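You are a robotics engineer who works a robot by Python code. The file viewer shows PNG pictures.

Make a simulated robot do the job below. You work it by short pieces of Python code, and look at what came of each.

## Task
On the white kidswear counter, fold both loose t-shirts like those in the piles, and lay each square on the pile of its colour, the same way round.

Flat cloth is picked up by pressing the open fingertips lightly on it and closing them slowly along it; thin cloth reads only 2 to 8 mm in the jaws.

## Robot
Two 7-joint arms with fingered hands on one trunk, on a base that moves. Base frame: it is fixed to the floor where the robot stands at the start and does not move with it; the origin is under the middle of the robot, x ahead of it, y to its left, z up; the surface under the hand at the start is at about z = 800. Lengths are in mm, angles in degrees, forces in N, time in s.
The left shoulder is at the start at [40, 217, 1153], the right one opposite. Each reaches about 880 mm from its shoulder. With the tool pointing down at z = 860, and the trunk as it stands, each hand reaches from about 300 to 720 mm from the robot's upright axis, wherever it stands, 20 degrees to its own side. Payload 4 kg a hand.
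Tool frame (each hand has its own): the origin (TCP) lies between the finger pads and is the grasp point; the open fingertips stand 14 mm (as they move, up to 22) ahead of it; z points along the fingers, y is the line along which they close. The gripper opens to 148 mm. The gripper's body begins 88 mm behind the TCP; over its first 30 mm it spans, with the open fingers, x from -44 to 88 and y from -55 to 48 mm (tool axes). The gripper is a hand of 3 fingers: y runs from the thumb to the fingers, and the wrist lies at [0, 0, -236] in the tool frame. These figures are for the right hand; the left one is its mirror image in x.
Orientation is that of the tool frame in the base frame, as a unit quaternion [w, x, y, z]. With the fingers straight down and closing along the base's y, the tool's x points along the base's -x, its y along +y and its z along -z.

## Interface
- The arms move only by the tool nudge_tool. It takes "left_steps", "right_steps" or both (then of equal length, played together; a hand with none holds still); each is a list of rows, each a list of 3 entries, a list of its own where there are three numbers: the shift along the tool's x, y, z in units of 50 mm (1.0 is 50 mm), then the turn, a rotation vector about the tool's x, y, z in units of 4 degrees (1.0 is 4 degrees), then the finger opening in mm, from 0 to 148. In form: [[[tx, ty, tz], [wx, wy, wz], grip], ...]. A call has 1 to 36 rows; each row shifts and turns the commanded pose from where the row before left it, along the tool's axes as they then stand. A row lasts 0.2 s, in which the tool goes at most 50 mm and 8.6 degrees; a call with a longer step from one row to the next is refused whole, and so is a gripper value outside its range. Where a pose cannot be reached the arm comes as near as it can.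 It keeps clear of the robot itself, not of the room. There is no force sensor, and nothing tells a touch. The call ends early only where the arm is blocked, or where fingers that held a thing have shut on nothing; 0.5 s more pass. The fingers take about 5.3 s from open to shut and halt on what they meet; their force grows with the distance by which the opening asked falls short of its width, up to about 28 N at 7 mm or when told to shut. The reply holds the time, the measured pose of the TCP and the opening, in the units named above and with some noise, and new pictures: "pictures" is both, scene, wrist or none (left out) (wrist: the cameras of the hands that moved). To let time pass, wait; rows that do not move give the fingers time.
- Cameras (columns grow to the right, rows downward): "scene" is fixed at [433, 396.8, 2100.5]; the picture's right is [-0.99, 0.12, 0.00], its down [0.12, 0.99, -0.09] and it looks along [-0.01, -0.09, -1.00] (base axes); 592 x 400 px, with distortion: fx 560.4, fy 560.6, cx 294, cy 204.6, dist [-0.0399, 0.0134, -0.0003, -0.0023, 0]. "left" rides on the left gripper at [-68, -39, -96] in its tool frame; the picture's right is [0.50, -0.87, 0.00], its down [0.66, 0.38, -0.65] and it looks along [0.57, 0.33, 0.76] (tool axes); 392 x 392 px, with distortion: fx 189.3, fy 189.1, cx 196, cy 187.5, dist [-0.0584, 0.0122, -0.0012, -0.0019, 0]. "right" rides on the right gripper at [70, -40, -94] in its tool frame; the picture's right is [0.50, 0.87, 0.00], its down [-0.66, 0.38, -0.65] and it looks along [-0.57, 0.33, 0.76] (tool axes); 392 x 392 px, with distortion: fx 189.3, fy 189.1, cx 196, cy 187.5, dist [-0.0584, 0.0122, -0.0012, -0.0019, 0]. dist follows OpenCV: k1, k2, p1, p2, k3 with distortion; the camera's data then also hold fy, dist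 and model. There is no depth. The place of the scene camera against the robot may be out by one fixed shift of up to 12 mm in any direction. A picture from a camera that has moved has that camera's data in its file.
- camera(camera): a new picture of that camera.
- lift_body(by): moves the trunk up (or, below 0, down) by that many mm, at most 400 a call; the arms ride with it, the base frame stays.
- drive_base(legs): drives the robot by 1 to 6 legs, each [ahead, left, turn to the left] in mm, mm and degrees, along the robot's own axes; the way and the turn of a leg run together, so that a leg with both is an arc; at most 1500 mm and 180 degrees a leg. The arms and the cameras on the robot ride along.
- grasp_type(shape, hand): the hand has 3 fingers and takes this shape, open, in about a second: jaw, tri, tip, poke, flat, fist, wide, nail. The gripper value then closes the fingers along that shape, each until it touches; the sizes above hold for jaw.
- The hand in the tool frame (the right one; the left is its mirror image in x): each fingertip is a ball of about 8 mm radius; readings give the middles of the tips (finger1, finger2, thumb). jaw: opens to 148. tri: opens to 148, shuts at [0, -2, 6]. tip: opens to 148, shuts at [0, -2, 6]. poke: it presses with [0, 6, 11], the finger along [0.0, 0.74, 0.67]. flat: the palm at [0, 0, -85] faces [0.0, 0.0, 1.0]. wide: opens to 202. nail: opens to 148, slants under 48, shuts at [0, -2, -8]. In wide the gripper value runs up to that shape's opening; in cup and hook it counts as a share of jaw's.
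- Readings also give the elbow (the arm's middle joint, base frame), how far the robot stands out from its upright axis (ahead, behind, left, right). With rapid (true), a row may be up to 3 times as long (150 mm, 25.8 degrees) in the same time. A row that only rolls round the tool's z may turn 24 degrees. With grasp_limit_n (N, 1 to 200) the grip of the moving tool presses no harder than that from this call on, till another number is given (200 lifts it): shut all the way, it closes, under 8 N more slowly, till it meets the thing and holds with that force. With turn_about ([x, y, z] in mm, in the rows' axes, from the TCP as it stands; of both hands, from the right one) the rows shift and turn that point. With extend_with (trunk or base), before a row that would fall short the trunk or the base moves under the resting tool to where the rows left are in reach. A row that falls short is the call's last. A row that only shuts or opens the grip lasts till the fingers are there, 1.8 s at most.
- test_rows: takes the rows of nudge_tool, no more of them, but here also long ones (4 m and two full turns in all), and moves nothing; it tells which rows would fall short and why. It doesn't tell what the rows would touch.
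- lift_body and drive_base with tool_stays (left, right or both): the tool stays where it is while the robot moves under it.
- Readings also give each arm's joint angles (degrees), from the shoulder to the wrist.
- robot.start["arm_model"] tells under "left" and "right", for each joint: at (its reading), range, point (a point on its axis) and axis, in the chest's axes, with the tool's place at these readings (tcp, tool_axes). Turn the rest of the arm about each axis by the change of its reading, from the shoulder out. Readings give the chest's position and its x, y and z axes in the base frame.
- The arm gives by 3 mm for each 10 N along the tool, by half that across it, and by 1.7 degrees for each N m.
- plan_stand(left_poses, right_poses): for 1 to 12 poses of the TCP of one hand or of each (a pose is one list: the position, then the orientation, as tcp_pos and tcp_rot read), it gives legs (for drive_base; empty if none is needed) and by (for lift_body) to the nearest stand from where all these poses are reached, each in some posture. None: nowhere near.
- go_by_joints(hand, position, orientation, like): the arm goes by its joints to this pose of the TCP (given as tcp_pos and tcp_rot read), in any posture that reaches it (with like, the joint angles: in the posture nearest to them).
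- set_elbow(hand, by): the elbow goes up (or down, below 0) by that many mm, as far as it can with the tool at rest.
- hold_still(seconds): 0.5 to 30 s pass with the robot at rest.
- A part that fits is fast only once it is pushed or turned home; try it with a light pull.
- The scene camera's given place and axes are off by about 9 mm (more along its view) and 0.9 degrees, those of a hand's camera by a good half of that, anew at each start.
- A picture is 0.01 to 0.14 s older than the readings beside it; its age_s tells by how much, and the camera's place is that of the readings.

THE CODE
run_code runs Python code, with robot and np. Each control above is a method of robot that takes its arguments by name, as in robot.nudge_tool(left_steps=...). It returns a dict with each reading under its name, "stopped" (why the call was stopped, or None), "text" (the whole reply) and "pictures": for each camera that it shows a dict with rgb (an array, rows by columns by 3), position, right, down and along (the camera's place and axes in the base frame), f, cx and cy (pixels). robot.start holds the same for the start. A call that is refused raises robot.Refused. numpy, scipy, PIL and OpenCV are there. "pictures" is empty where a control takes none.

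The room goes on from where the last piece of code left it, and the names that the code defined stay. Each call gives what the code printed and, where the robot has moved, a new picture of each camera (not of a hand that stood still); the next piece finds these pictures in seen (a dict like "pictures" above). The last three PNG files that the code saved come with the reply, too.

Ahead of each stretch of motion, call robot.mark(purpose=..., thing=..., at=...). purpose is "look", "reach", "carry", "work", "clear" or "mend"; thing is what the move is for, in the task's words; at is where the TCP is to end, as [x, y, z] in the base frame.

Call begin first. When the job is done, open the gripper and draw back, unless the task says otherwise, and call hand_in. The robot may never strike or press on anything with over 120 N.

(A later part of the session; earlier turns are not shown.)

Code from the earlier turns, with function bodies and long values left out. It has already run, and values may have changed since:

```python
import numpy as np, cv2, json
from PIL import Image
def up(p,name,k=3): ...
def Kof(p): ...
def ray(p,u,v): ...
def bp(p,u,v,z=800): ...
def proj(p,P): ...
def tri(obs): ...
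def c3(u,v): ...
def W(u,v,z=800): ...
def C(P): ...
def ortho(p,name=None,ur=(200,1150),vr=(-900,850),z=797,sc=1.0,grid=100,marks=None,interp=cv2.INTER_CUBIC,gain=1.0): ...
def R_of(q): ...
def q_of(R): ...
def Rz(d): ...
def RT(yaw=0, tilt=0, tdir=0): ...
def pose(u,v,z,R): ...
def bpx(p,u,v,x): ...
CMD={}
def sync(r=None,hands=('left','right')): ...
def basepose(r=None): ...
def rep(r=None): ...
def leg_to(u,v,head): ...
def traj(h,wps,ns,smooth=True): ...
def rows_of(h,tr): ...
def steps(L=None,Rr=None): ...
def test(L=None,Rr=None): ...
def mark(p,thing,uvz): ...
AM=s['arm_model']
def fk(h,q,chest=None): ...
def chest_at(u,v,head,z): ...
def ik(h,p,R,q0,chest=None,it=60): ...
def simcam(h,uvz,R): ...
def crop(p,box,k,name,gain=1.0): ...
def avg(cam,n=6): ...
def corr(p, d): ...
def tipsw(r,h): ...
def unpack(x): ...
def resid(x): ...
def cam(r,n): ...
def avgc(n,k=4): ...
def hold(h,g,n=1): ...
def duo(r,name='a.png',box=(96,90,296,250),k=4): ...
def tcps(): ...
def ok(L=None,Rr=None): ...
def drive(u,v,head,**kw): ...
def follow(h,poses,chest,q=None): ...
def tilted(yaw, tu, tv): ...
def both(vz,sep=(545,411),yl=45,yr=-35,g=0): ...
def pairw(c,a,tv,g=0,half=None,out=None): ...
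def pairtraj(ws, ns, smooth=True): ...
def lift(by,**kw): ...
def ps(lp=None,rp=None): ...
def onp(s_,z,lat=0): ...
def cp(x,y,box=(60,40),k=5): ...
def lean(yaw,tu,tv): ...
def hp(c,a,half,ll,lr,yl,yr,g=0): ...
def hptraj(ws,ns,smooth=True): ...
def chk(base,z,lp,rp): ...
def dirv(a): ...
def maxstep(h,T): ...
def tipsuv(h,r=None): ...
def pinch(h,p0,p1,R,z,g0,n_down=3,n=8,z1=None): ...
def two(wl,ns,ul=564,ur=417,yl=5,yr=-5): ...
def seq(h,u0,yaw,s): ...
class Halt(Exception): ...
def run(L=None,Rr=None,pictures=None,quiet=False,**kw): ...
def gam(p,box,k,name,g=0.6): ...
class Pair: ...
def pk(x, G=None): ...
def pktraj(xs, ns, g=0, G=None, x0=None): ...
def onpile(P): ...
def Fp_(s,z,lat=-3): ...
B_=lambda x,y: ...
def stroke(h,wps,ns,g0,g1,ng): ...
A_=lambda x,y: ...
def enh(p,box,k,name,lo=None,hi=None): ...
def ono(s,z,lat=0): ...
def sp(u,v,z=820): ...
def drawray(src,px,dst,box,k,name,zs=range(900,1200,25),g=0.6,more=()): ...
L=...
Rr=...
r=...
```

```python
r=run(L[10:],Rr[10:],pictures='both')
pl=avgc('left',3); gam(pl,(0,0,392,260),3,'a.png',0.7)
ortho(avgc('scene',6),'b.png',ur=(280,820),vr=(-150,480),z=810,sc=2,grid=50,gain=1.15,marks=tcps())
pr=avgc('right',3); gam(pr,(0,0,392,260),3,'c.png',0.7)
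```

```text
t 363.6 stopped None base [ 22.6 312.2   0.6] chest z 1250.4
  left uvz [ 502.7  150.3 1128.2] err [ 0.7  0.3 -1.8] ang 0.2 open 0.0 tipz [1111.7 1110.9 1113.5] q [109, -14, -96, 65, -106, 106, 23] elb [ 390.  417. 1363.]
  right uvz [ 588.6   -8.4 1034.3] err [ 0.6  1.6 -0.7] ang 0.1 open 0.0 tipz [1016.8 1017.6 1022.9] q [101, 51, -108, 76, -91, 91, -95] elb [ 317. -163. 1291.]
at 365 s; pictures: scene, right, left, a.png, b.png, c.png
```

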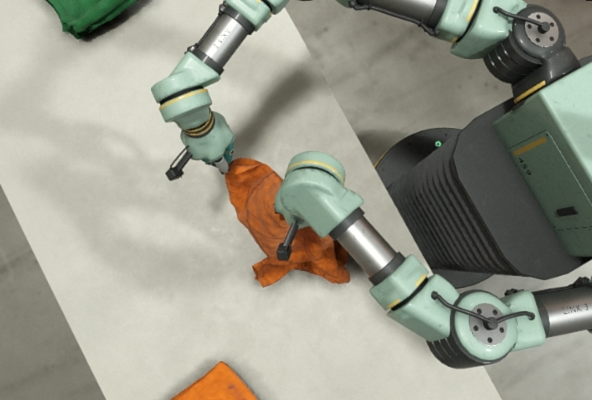

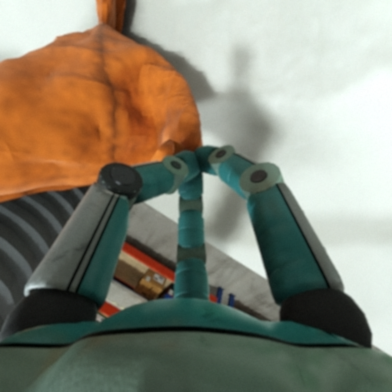

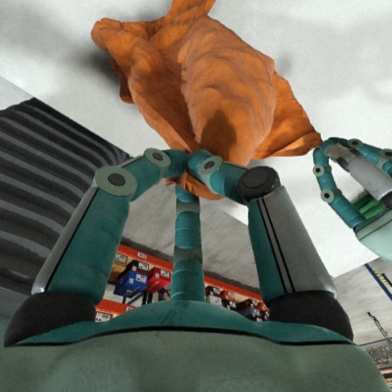

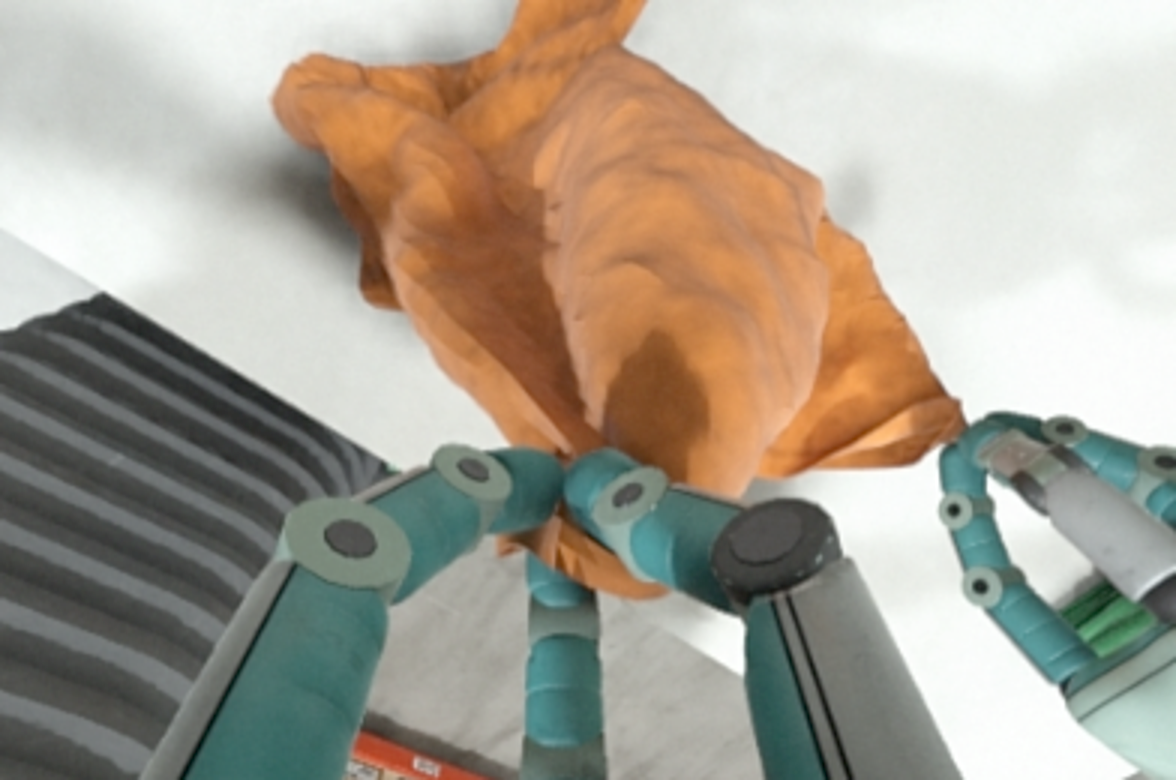

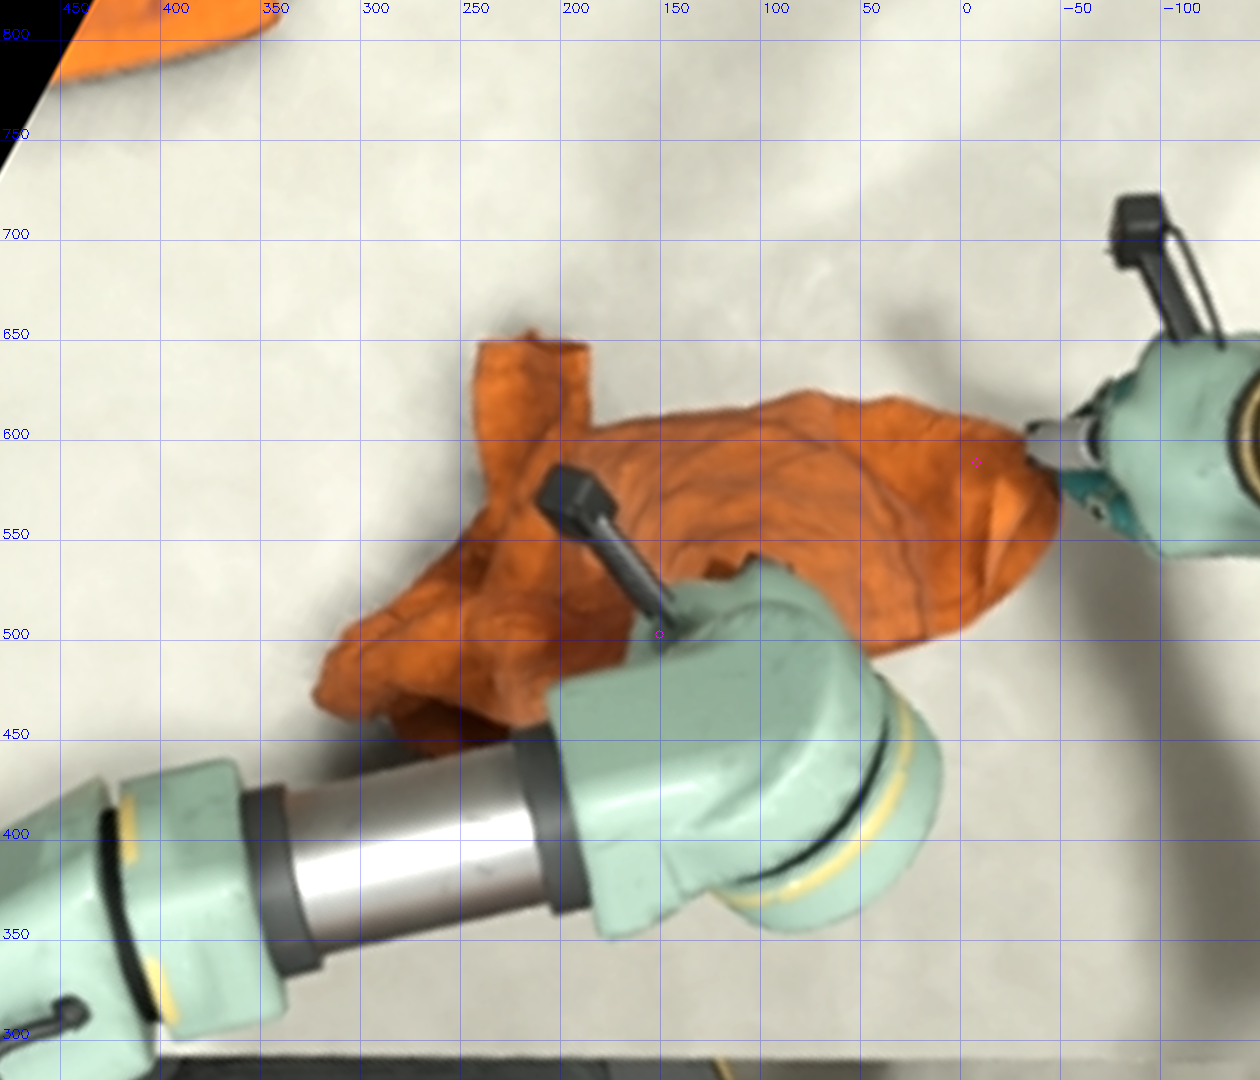

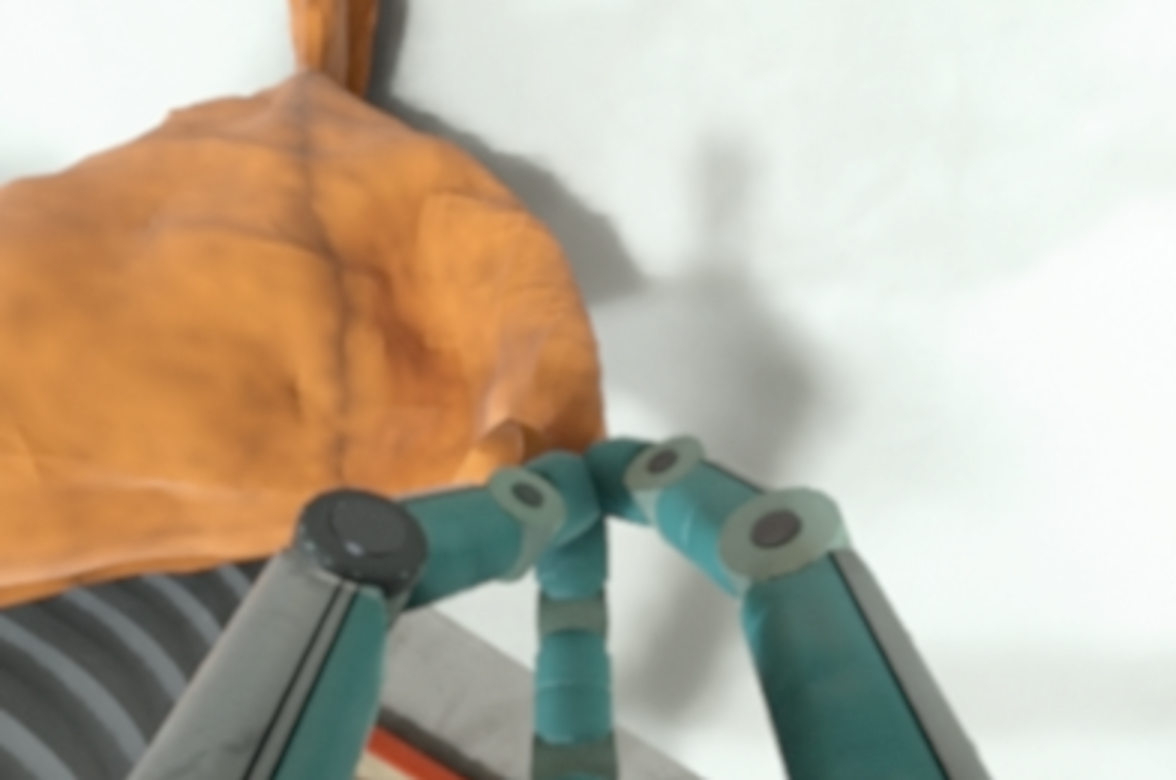

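```python
L=traj('left',[((512,70,1050),tilted(69,6,-18),0),((520,5,975),tilted(69,8,-30),0)],[4,4])
Rr=traj('right',[((580,-95,940),RT(172,12,90),0),((565,-165,860),RT(165,4,90),0)],[4,4])
print(ok(L,Rr))
if ok(L,Rr)=='OK':
    r=run(L,Rr,quiet=True)
    mark('clear','orange t-shirt',(520,120,1010))
    L=hold('left',44,1); Rr=[(W(562,-175,850),CMD['right'][1],44.)]
    r=run(L,[(CMD['right'][0],CMD['right'][1],44.)])
    L=traj('left',[((525,25,1010),tilted(60,8,-24),50),((560,400,1040),tilted(50,3,-4),50)],[2,11])
    Rr=traj('right',[((560,-175,900),RT(155,0,90),50),((470,-110,1000),RT(110,0,0),50)],[3,10])
    print(ok(L,Rr),maxstep('left',L),maxstep('right',Rr))
    pl=avgc('left',3); gam(pl,(0,0,392,260),3,'a.png',0.7)
    ortho(avgc('scene',6),'b.png',ur=(280,820),vr=(-250,480),z=810,sc=1.8,grid=50,gain=1.15,marks=tcps())
```

```text
OK
t 368.8 stopped None base [ 22.6 312.2   0.6] chest z 1249.3
  left uvz [522.8   5.4 974. ] err [ 2.8  0.4 -1. ] ang 0.3 open 45.6 tipz [945.5 967.7 970.2] q [81, -19, -90, 58, -118, 66, 39] elb [ 394.  389. 1196.]
  right uvz [ 566.1 -163.5  859.3] err [ 1.1  1.5 -0.7] ang 0.3 open 43.9 tipz [844.2 844.7 847.2] q [85, 54, -114, 61, -95, 74, -92] elb [ 306. -175. 1216.]
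OK (np.float64(52.8), np.float64(5.6)) (np.float64(20.9), np.float64(4.5))
at 369 s; pictures: scene, right, left, a.png, b.png
```

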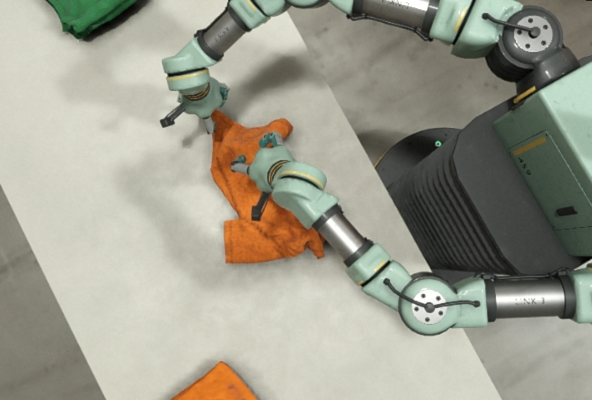

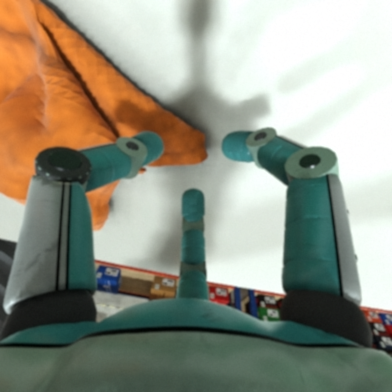

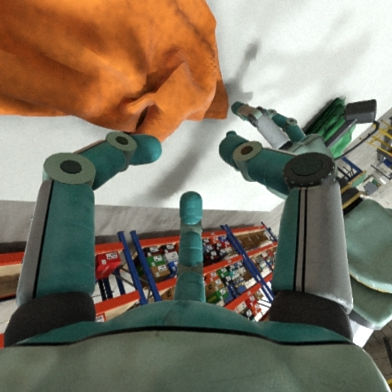

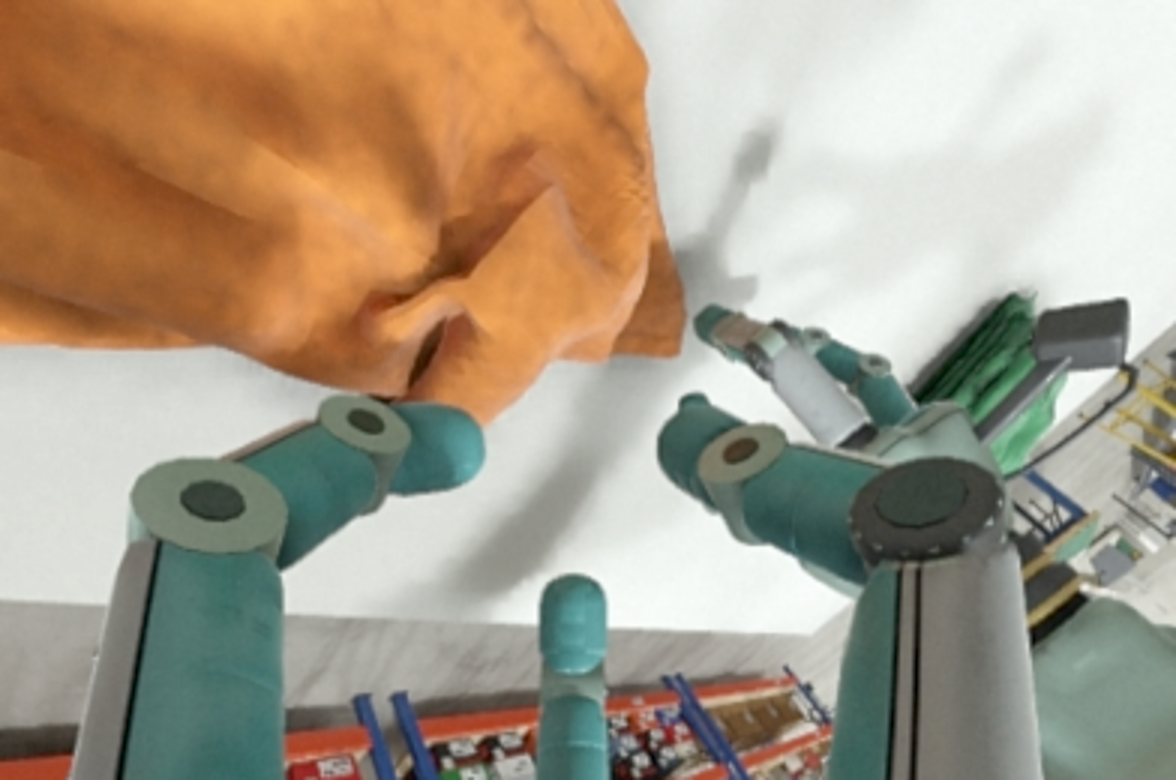

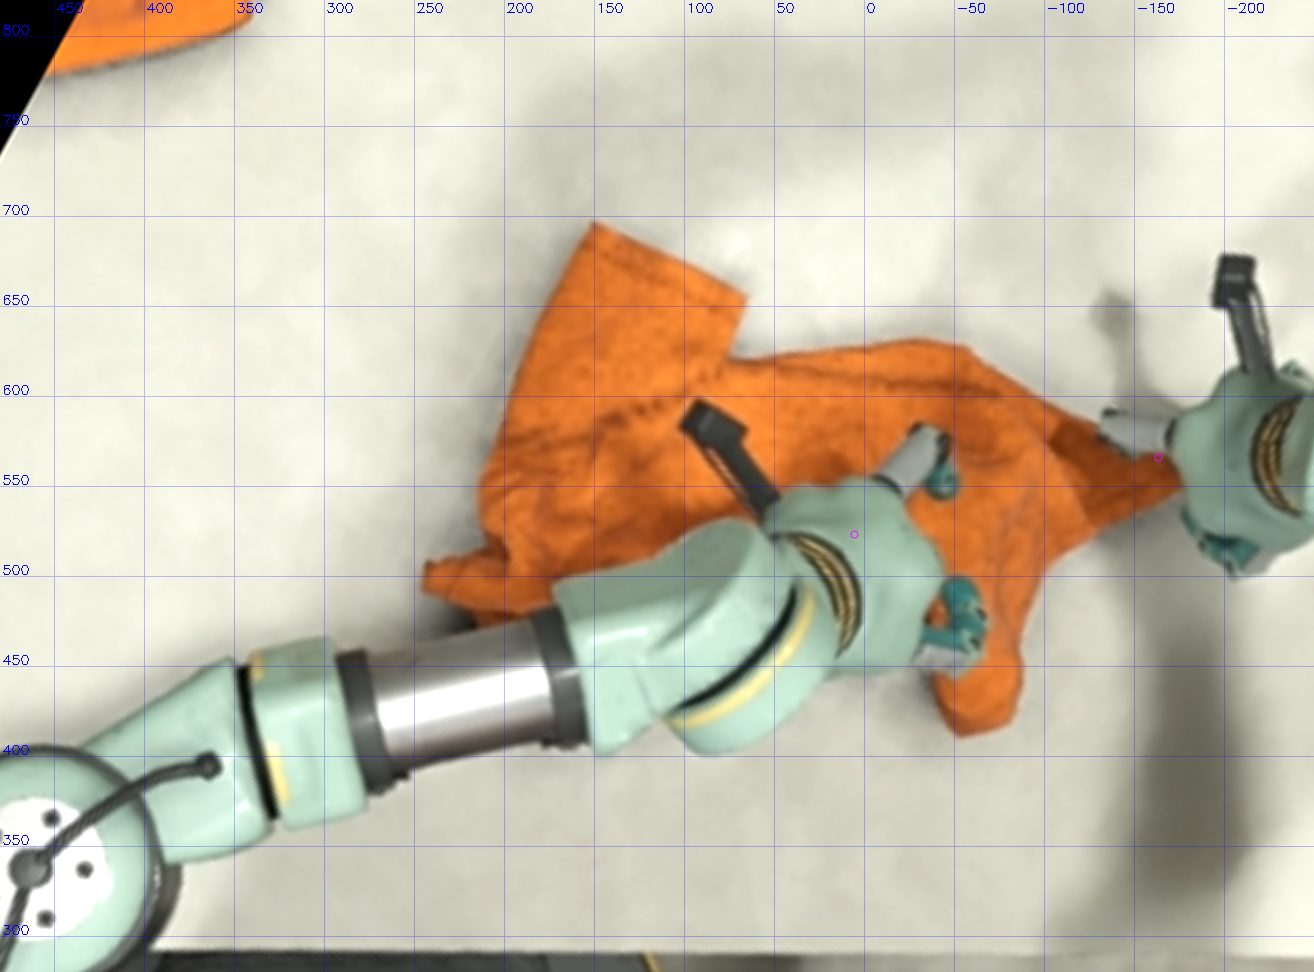

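```python
mark('reach','orange t-shirt shoulders',(570,200,816))
L=traj('left',[((530,40,1000),tilted(69,6,-24),50),((600,310,985),tilted(70,3,-4),50)],[2,9])
Rr=traj('right',[((555,-165,900),RT(150,0,90),50),((420,-70,975),RT(85,0,0),50)],[3,8])
print(ok(L,Rr),maxstep('left',L),maxstep('right',Rr))
r=run(L,Rr,pictures='both')
pl=avgc('left',8); gam(pl,(60,60,392,300),4,'a.png',0.8)
ortho(avgc('scene',10),'b.png',ur=(330,730),vr=(-220,330),z=810,sc=2.4,grid=50,gain=1.15,marks=tcps())
pr=avgc('right',4); gam(pr,(0,0,392,300),3,'c.png',0.8)
```

```text
OK (np.float64(40.4), np.float64(3.2)) (np.float64(33.2), np.float64(8.1))
t 371.9 stopped None base [ 22.6 312.2   0.6] chest z 1250.0
  left uvz [602.  310.2 983.9] err [ 2.   0.2 -1.1] ang 0.2 open 49.7 tipz [967.5 969.9 971.7] q [93, 8, -101, 71, -111, 90, 15] elb [ 427.  557. 1263.]
  right uvz [420.9 -68.8 974.3] err [ 0.9  1.2 -0.7] ang 0.3 open 49.9 tipz [960.4 959.7 959.9] q [104, 73, -115, 118, -120, 93, 23] elb [ 203. -239. 1271.]
at 372 s; pictures: scene, right, left, a.png, b.png, c.png
```

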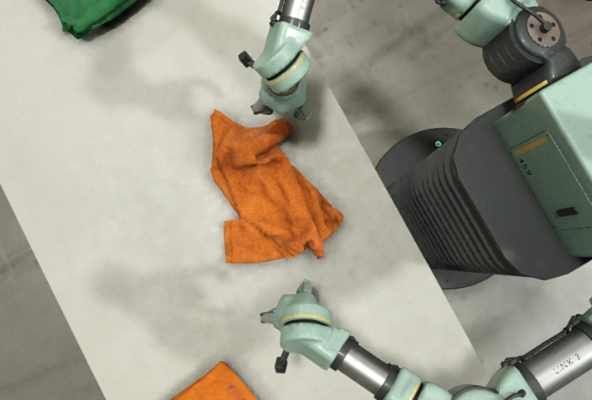

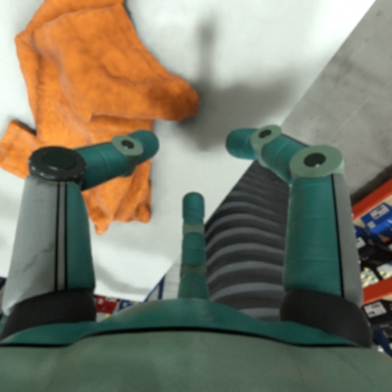

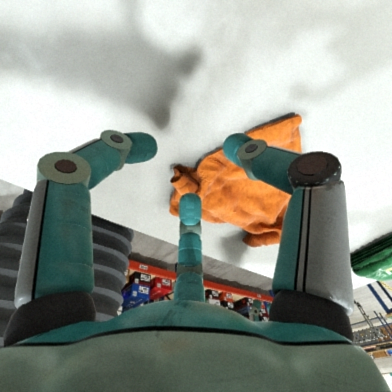

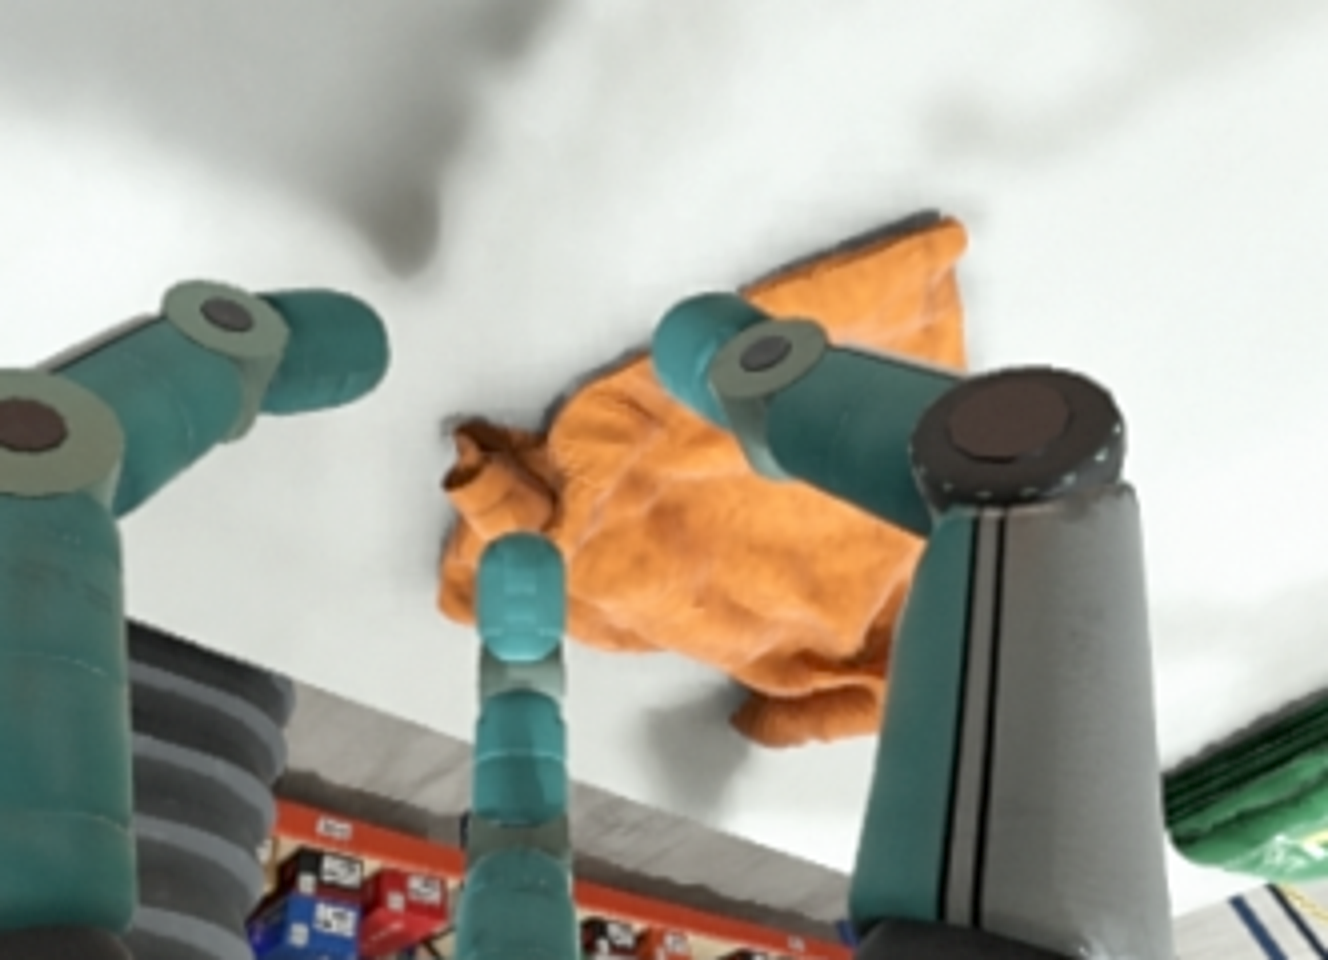

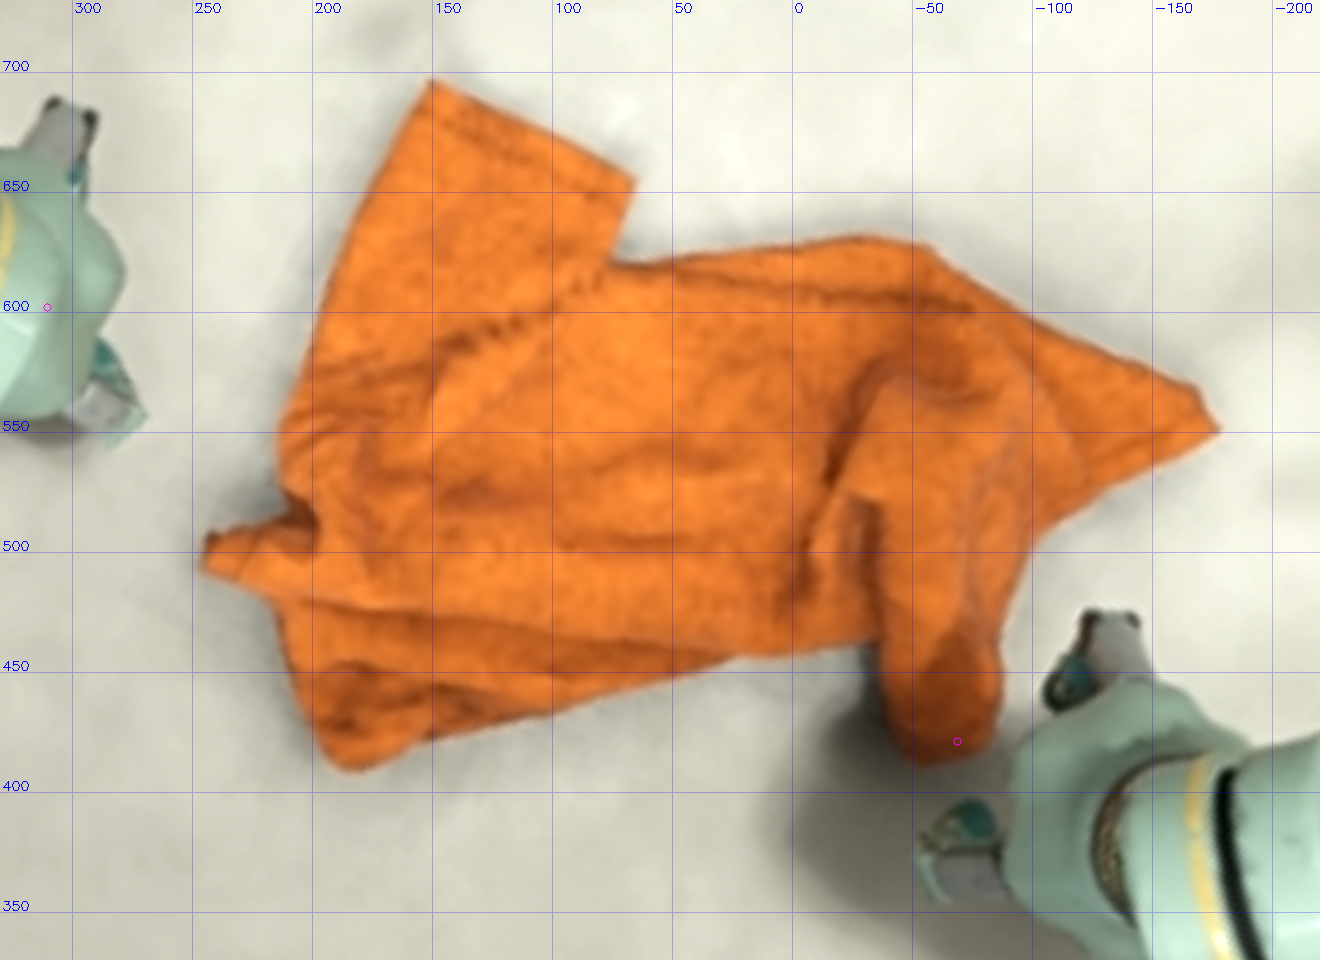

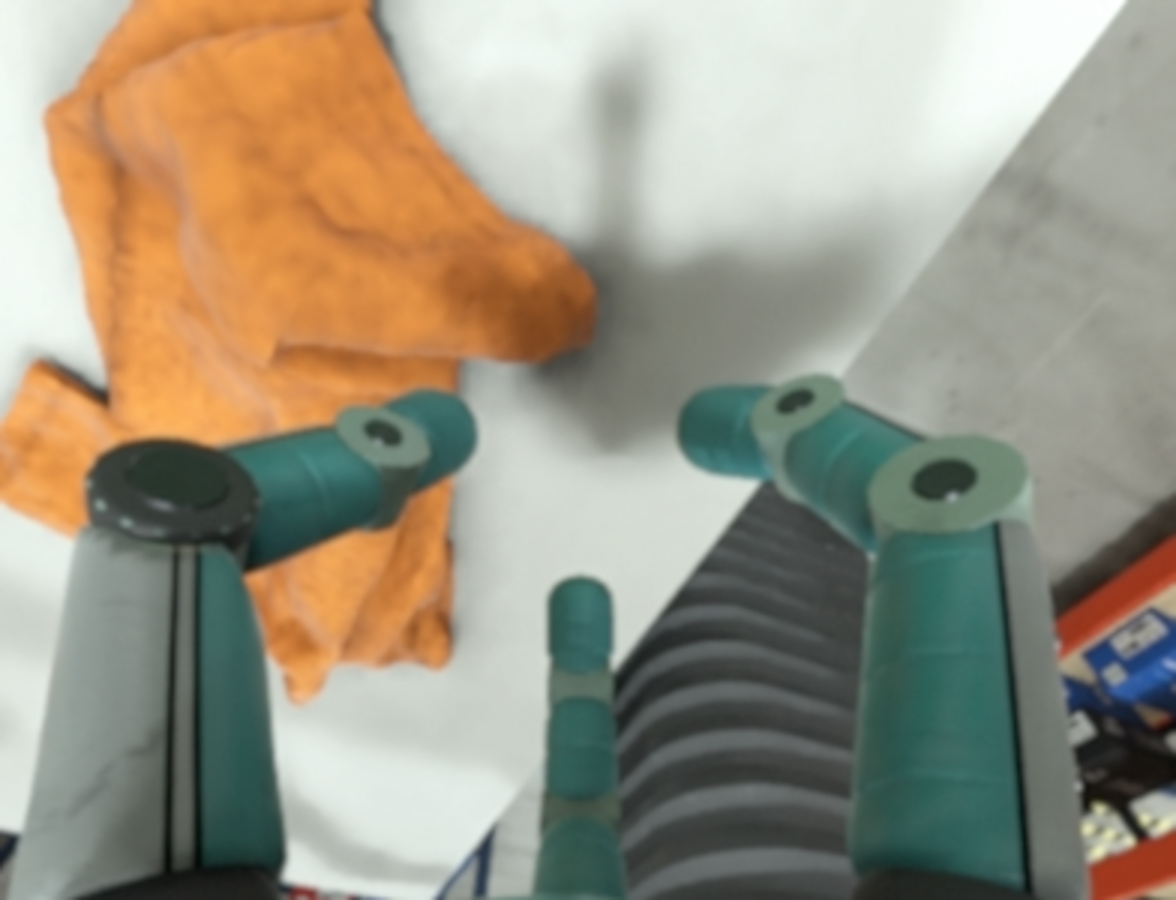

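```python
RL=RT(103,10,253); RR=RT(5,6,-30)
L=traj('left',[((578,225,880),RL,40)],[11])
Rr=traj('right',[((400,60,950),RT(45,3,-30),40),((395,160,900),RR,40)],[5,6])
print(ok(L,Rr),maxstep('left',L),maxstep('right',Rr))
r=run(L,Rr,pictures='both')
pl=avgc('left',12); gam(pl,(90,100,300,260),6,'a.png',0.8)
pr=avgc('right',8); gam(pr,(80,60,330,260),5,'c.png',0.8)
```

```text
OK (np.float64(12.4), np.float64(3.1)) (np.float64(30.3), np.float64(8.0))
t 374.8 stopped None base [ 22.6 312.2   0.6] chest z 1251.7
  left uvz [579.8 225.5 879.4] err [ 1.8  0.5 -0.6] ang 0.3 open 40.0 tipz [863.4 870.6 862.8] q [78, -4, -97, 52, -112, 85, 44] elb [ 415.  478. 1176.]
  right uvz [395.7 162.3 900.4] err [0.7 2.3 0.4] ang 0.2 open 39.3 tipz [883.5 887.7 888.5] q [78, 38, -101, 131, -147, 104, 148] elb [ 364. -101. 1183.]
at 375 s; pictures: scene, right, left, a.png, c.png
```

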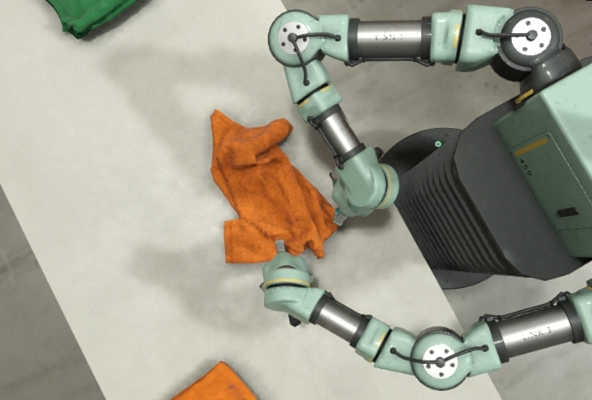

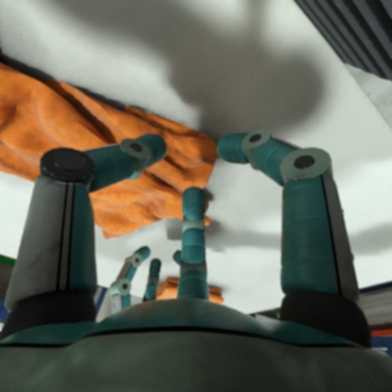

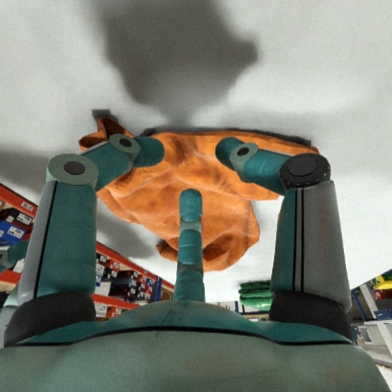

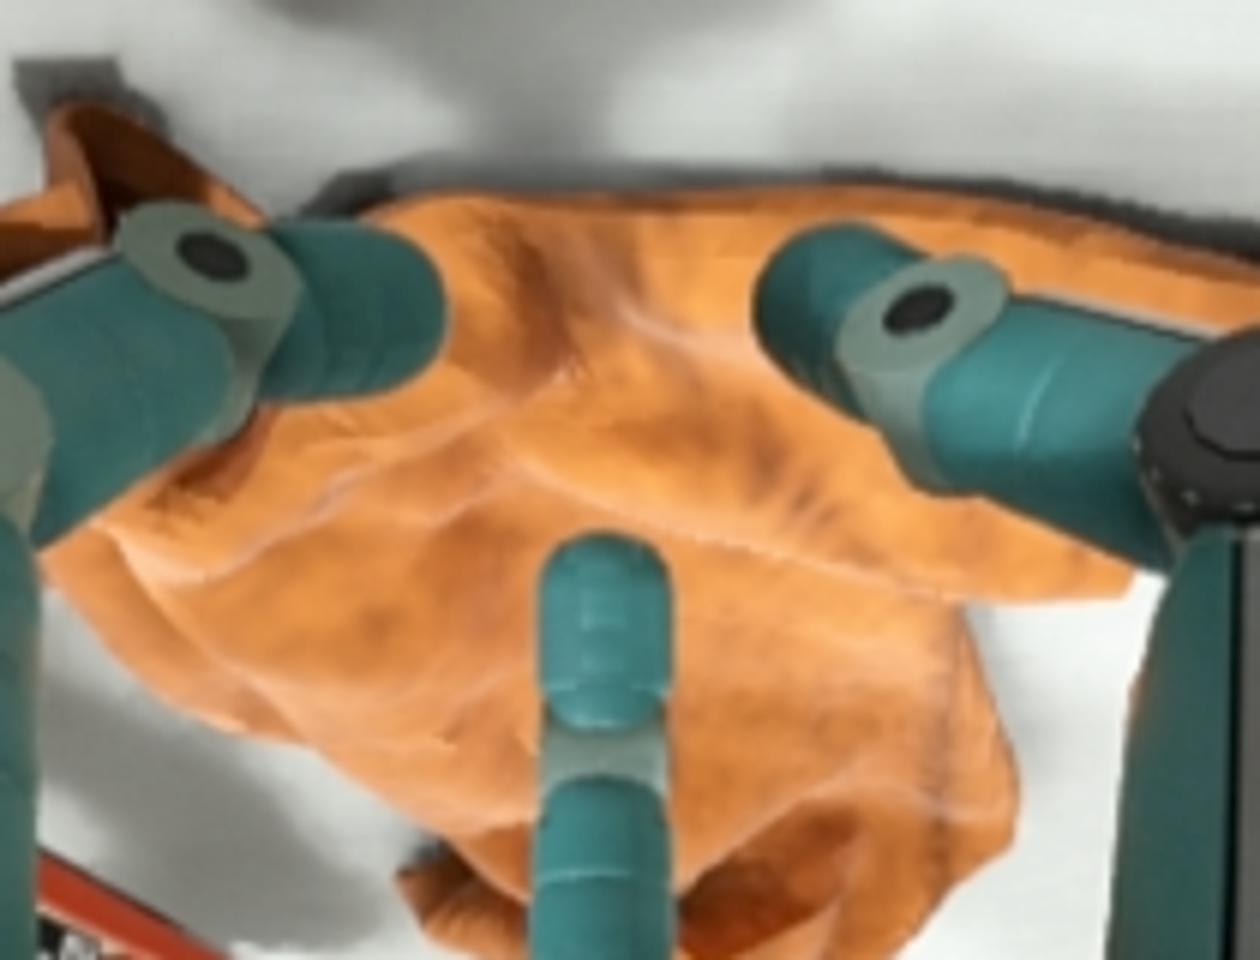

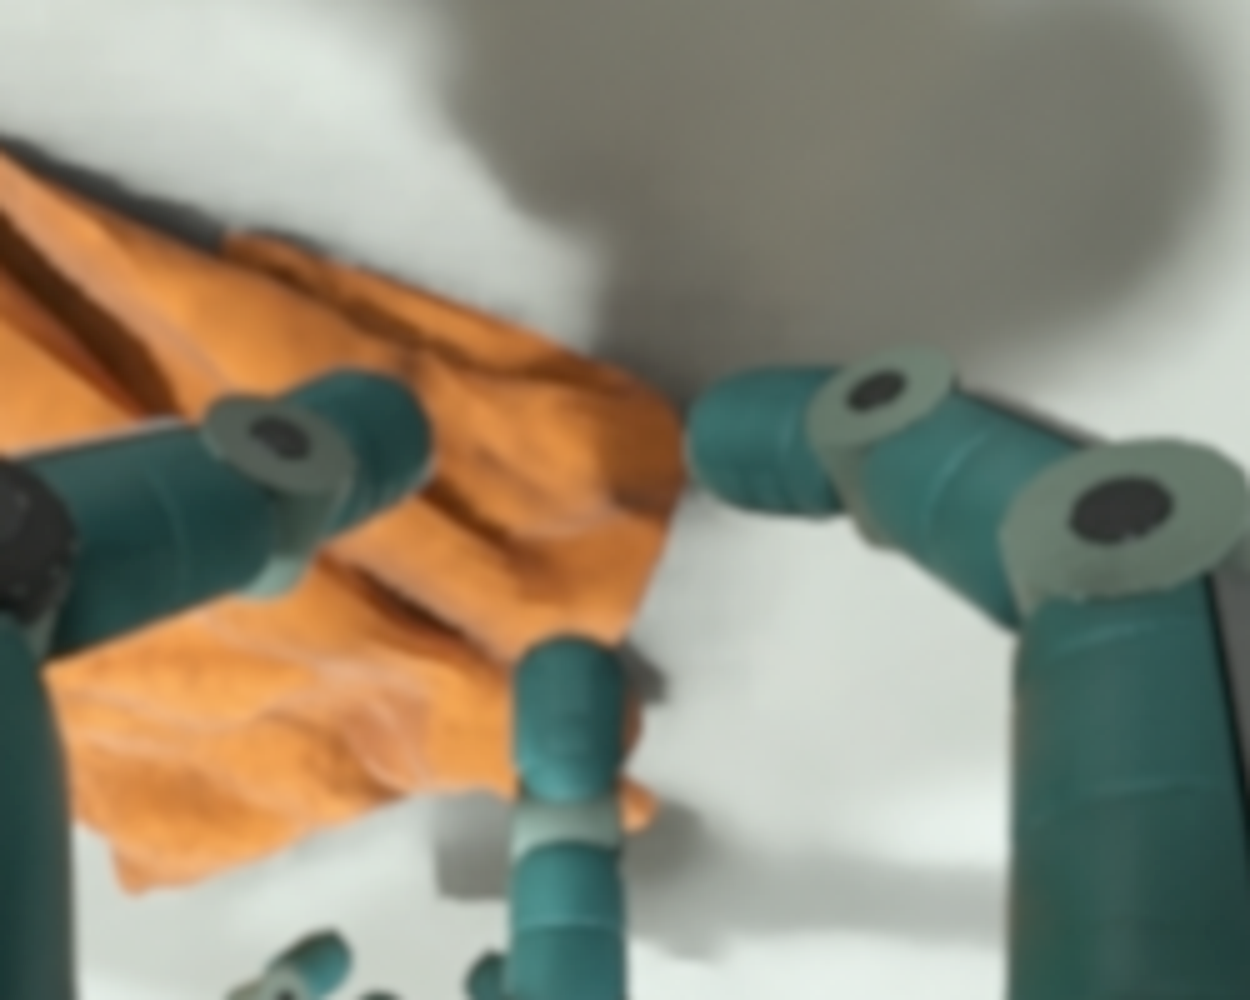

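```python
p=avgc('scene',4)
a=ortho(pl,None,ur=(500,660),vr=(120,270),z=808,sc=4,grid=20,gain=1.1)
b=ortho(pr,None,ur=(370,530),vr=(120,270),z=812,sc=4,grid=20,gain=1.1)
Image.fromarray(np.hstack([a,b])).save('a.png')
for a_,s_ in (((216,143),(410,186)),((209,180),(452,207))):
    for z in (805,815,825): print(z,C(bp(pr,*a_,z)).round())
```

```text
805 [412. 191. 805.]
815 [408. 187. 815.]
825 [403. 184. 825.]
805 [460. 218. 805.]
815 [453. 213. 815.]
825 [446. 208. 825.]
at 375 s; pictures: a.png
```

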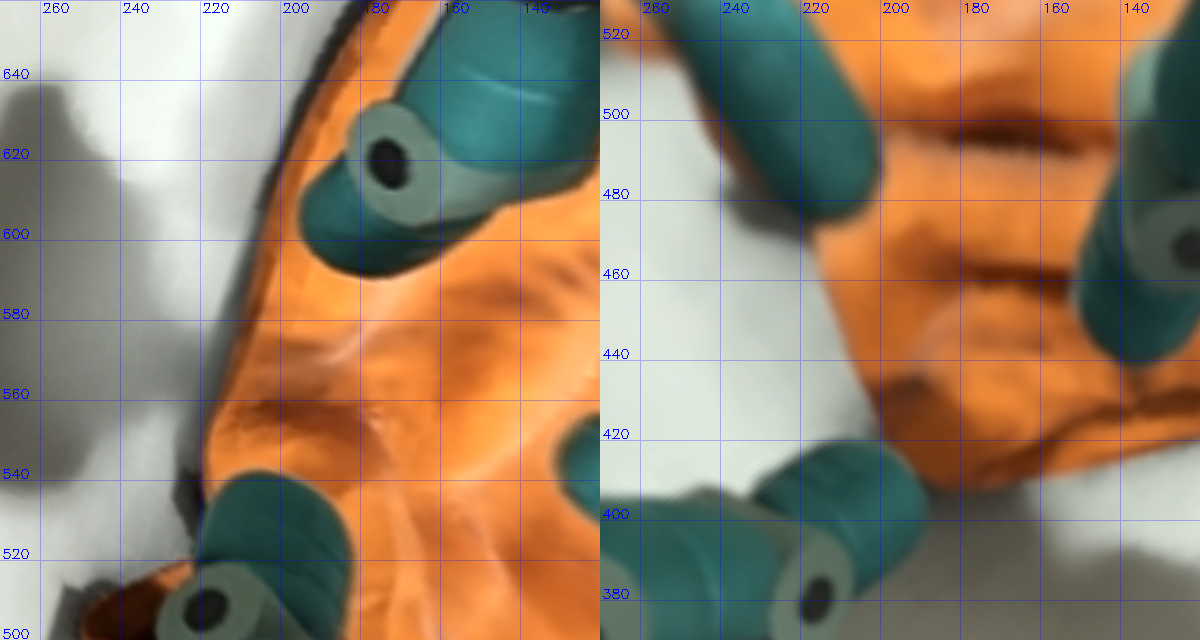

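```python
RL=RT(103,10,240); RR=RT(17,9,315)
def approach_pinch(h,p0,p1,R,z,g,z1=None,zpre=848,npre=4,n=7):
    old=CMD[h]; T=traj(h,[((*p0,zpre),R,g)],[npre]); CMD[h]=list(T[-1])
    T+=pinch(h,p0,p1,R,z,g,n_down=3,n=n,z1=z1); CMD[h]=old
    return T+[T[-1]]*2
L=approach_pinch('left',(582,201),(579,190),RL,816.5,40,z1=815); Rr=approach_pinch('right',(436,199),(438,190),RR,818.5,40,z1=818)
print(ok(L,Rr),maxstep('left',L),maxstep('right',Rr))
try:
    r=run(L,Rr)
    mark('work','orange t-shirt',(640,150,1290))
    L=traj('left',[((600,180,890),RT(100,8,230),0)],[5]); Rr=traj('right',[((420,180,890),RT(25,8,320),0)],[5])
    r=run(L,Rr,pictures='both')
    duo(r,'a.png',box=(46,40,346,280),k=3)
except Halt as e: print(e)
```

```text
['left hand would fall short: row 10 (row 10: joint 2 at its end (1 is at the shoulder); short by 3.0 mm and 0.0 degrees; the last pose is in reach with the trunk moved by '] (np.float64(10.5), np.float64(0.6)) (np.float64(19.2), np.float64(3.2))
t 379.0 stopped None base [ 22.6 312.2   0.6] chest z 1249.9
  left uvz [584.  198.  815.2] err [5.  8.  0.2] ang 0.4 open 15.9 tipz [802.4 804.1 801.4] q [73, -24, -127, 11, -76, 81, 21] elb [ 366.  364. 1137.]
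  right uvz [438.4 197.  818.2] err [0.4 7.  0.2] ang 0.4 open 13.0 tipz [804.8 805.9 806.8] q [72, 28, -106, 112, -150, 97, 136] elb [ 386.  -41. 1141.]
t 380.7 stopped None base [ 22.6 312.2   0.6] chest z 1248.3
  left uvz [595.1 193.6 860.8] err [ -4.9  13.6 -29.2] ang 1.7 open 13.4 tipz [849.4 850.6 848.8] q [76, -24, -109, 13, -97, 88, 20] elb [ 374.  362. 1164.]
  right uvz [424.  187.9 875.7] err [  4.    7.9 -14.3] ang 1.8 open 10.0 tipz [862.2 864.4 864.8] q [80, 31, -106, 122, -146, 101, 132] elb [ 389.  -59. 1181.]
at 381 s; pictures: scene, right, left, a.png
```

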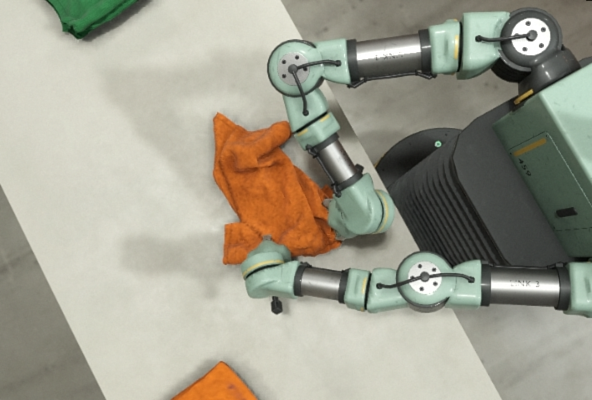

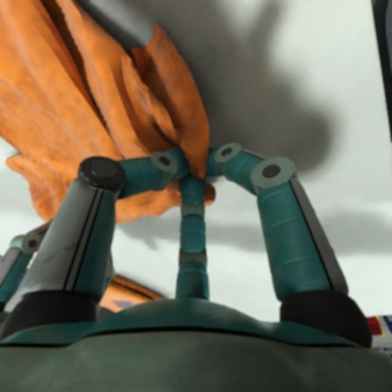

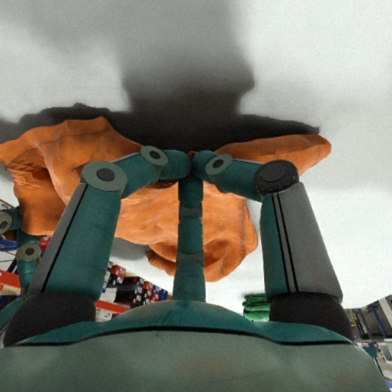

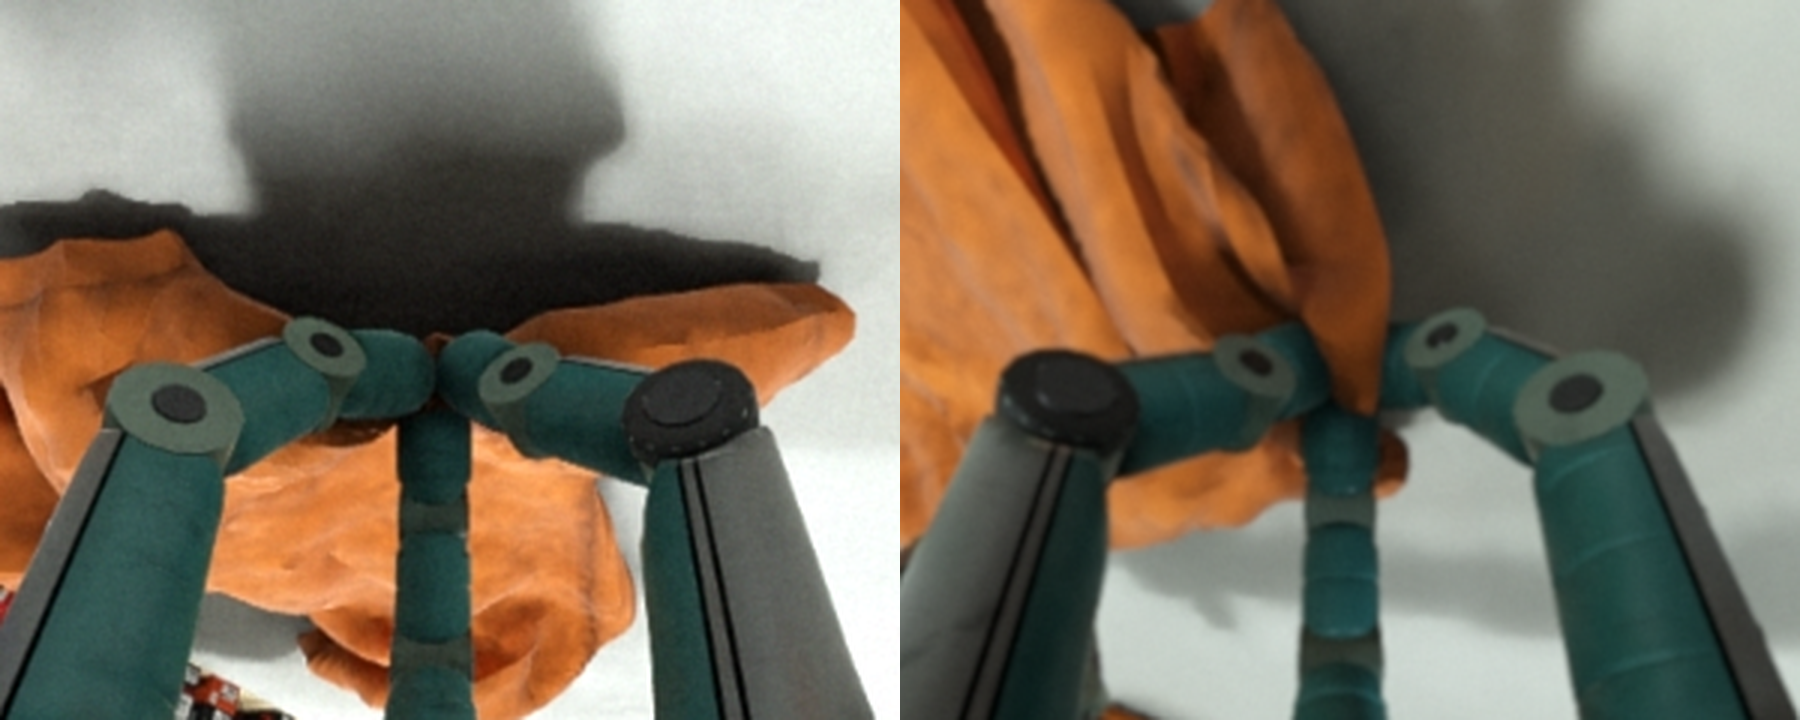

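```python
sync()
_run1=run
def run(L=None,Rr=None,pictures=None,quiet=False,**kw):
    o=ok(L,Rr)
    if o!='OK': raise Halt('not run: '+str(o))
    r=_run1(L,Rr,pictures=pictures,quiet=quiet,**kw)
    if 'short' in r['text']: print(r['text'][-400:]); sync(); raise Halt('short')
    return r
print(AM['left']['range'],AM['right']['range'])
QL=np.array([105,20,-105,70,-102,100,0.]); QR=np.array([105,15,-108,90,-98,90,60.])
def chk2(base,z,lp,rp):
    ch=chest_at(*base,z); out=[]
    for h,P,q0 in (('left',lp,QL),('right',rp,QR)):
        q=q0.copy()
        for p,R in P:
            q,e,a=ik(h,W(*p),R,q,ch); out.append((h[0],np.round(q).astype(int).tolist(),round(e+a,1)))
    return out
for base,z in (((25,30,0),1300),((25,50,-8),1300),((25,20,-8),1280)):
    print(base,z)
    for o in chk2(base,z,[((655,-130,1280),tilted(100,18,-15)),((655,90,1040),tilted(100,12,0)),((655,310,825),tilted(100,8,0))],[((435,-130,1280),tilted(30,8,-5)),((435,90,1040),tilted(30,5,5)),((435,310,825),tilted(30,0,22))]): print('  ',o)
```

```text
[[-66.0, 170.0], [-23.0, 147.0], [-147.0, 147.0], [2.0, 144.0], [-164.0, 164.0], [-164.0, 164.0], [-172.0, 172.0]] [[-66.0, 170.0], [-23.0, 147.0], [-147.0, 147.0], [2.0, 144.0], [-164.0, 164.0], [-164.0, 164.0], [-172.0, 172.0]]
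(25, 30, 0) 1300
   ('l', [111, -17, -93, 29, -103, 96, 29], np.float64(0.1))
   ('l', [94, 13, -105, 70, -116, 85, 44], np.float64(0.0))
   ('l', [71, 26, -104, 49, -109, 64, 19], np.float64(0.1))
   ('r', [133, 35, -105, 114, -98, 108, 100], np.float64(0.0))
   ('r', [99, 7, -106, 108, -115, 82, 138], np.float64(0.0))
   ('r', [63, -21, -107, 51, -116, 57, 121], np.float64(0.0))
(25, 50, -8) 1300
   ('l', [112, -6, -94, 44, -106, 94, 40], np.float64(0.1))
   ('l', [96, 22, -107, 78, -117, 85, 51], np.float64(0.0))
   ('l', [73, 38, -108, 63, -112, 61, 31], np.float64(0.0))
   ('r', [131, 29, -104, 109, -97, 106, 93], np.float64(0.0))
   ('r', [99, 1, -105, 104, -113, 81, 131], np.float64(0.0))
   ('r', [56, -9, -97, 69, -120, 52, 114], np.float64(63.7))
(25, 20, -8) 1280
   ('l', [114, -1, -94, 49, -105, 96, 40], np.float64(0.0))
   ('l', [98, 26, -107, 81, -116, 86, 49], np.float64(0.0))
   ('l', [75, 42, -108, 64, -110, 62, 28], np.float64(0.0))
   ('r', [132, 24, -102, 105, -95, 108, 94], np.float64(0.1))
   ('r', [101, -3, -104, 100, -110, 82, 130], np.float64(0.0))
   ('r', [57, -3, -97, 75, -113, 45, 112], np.float64(109.4))
at 381 s; pictures: none, as the robot has not moved
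```

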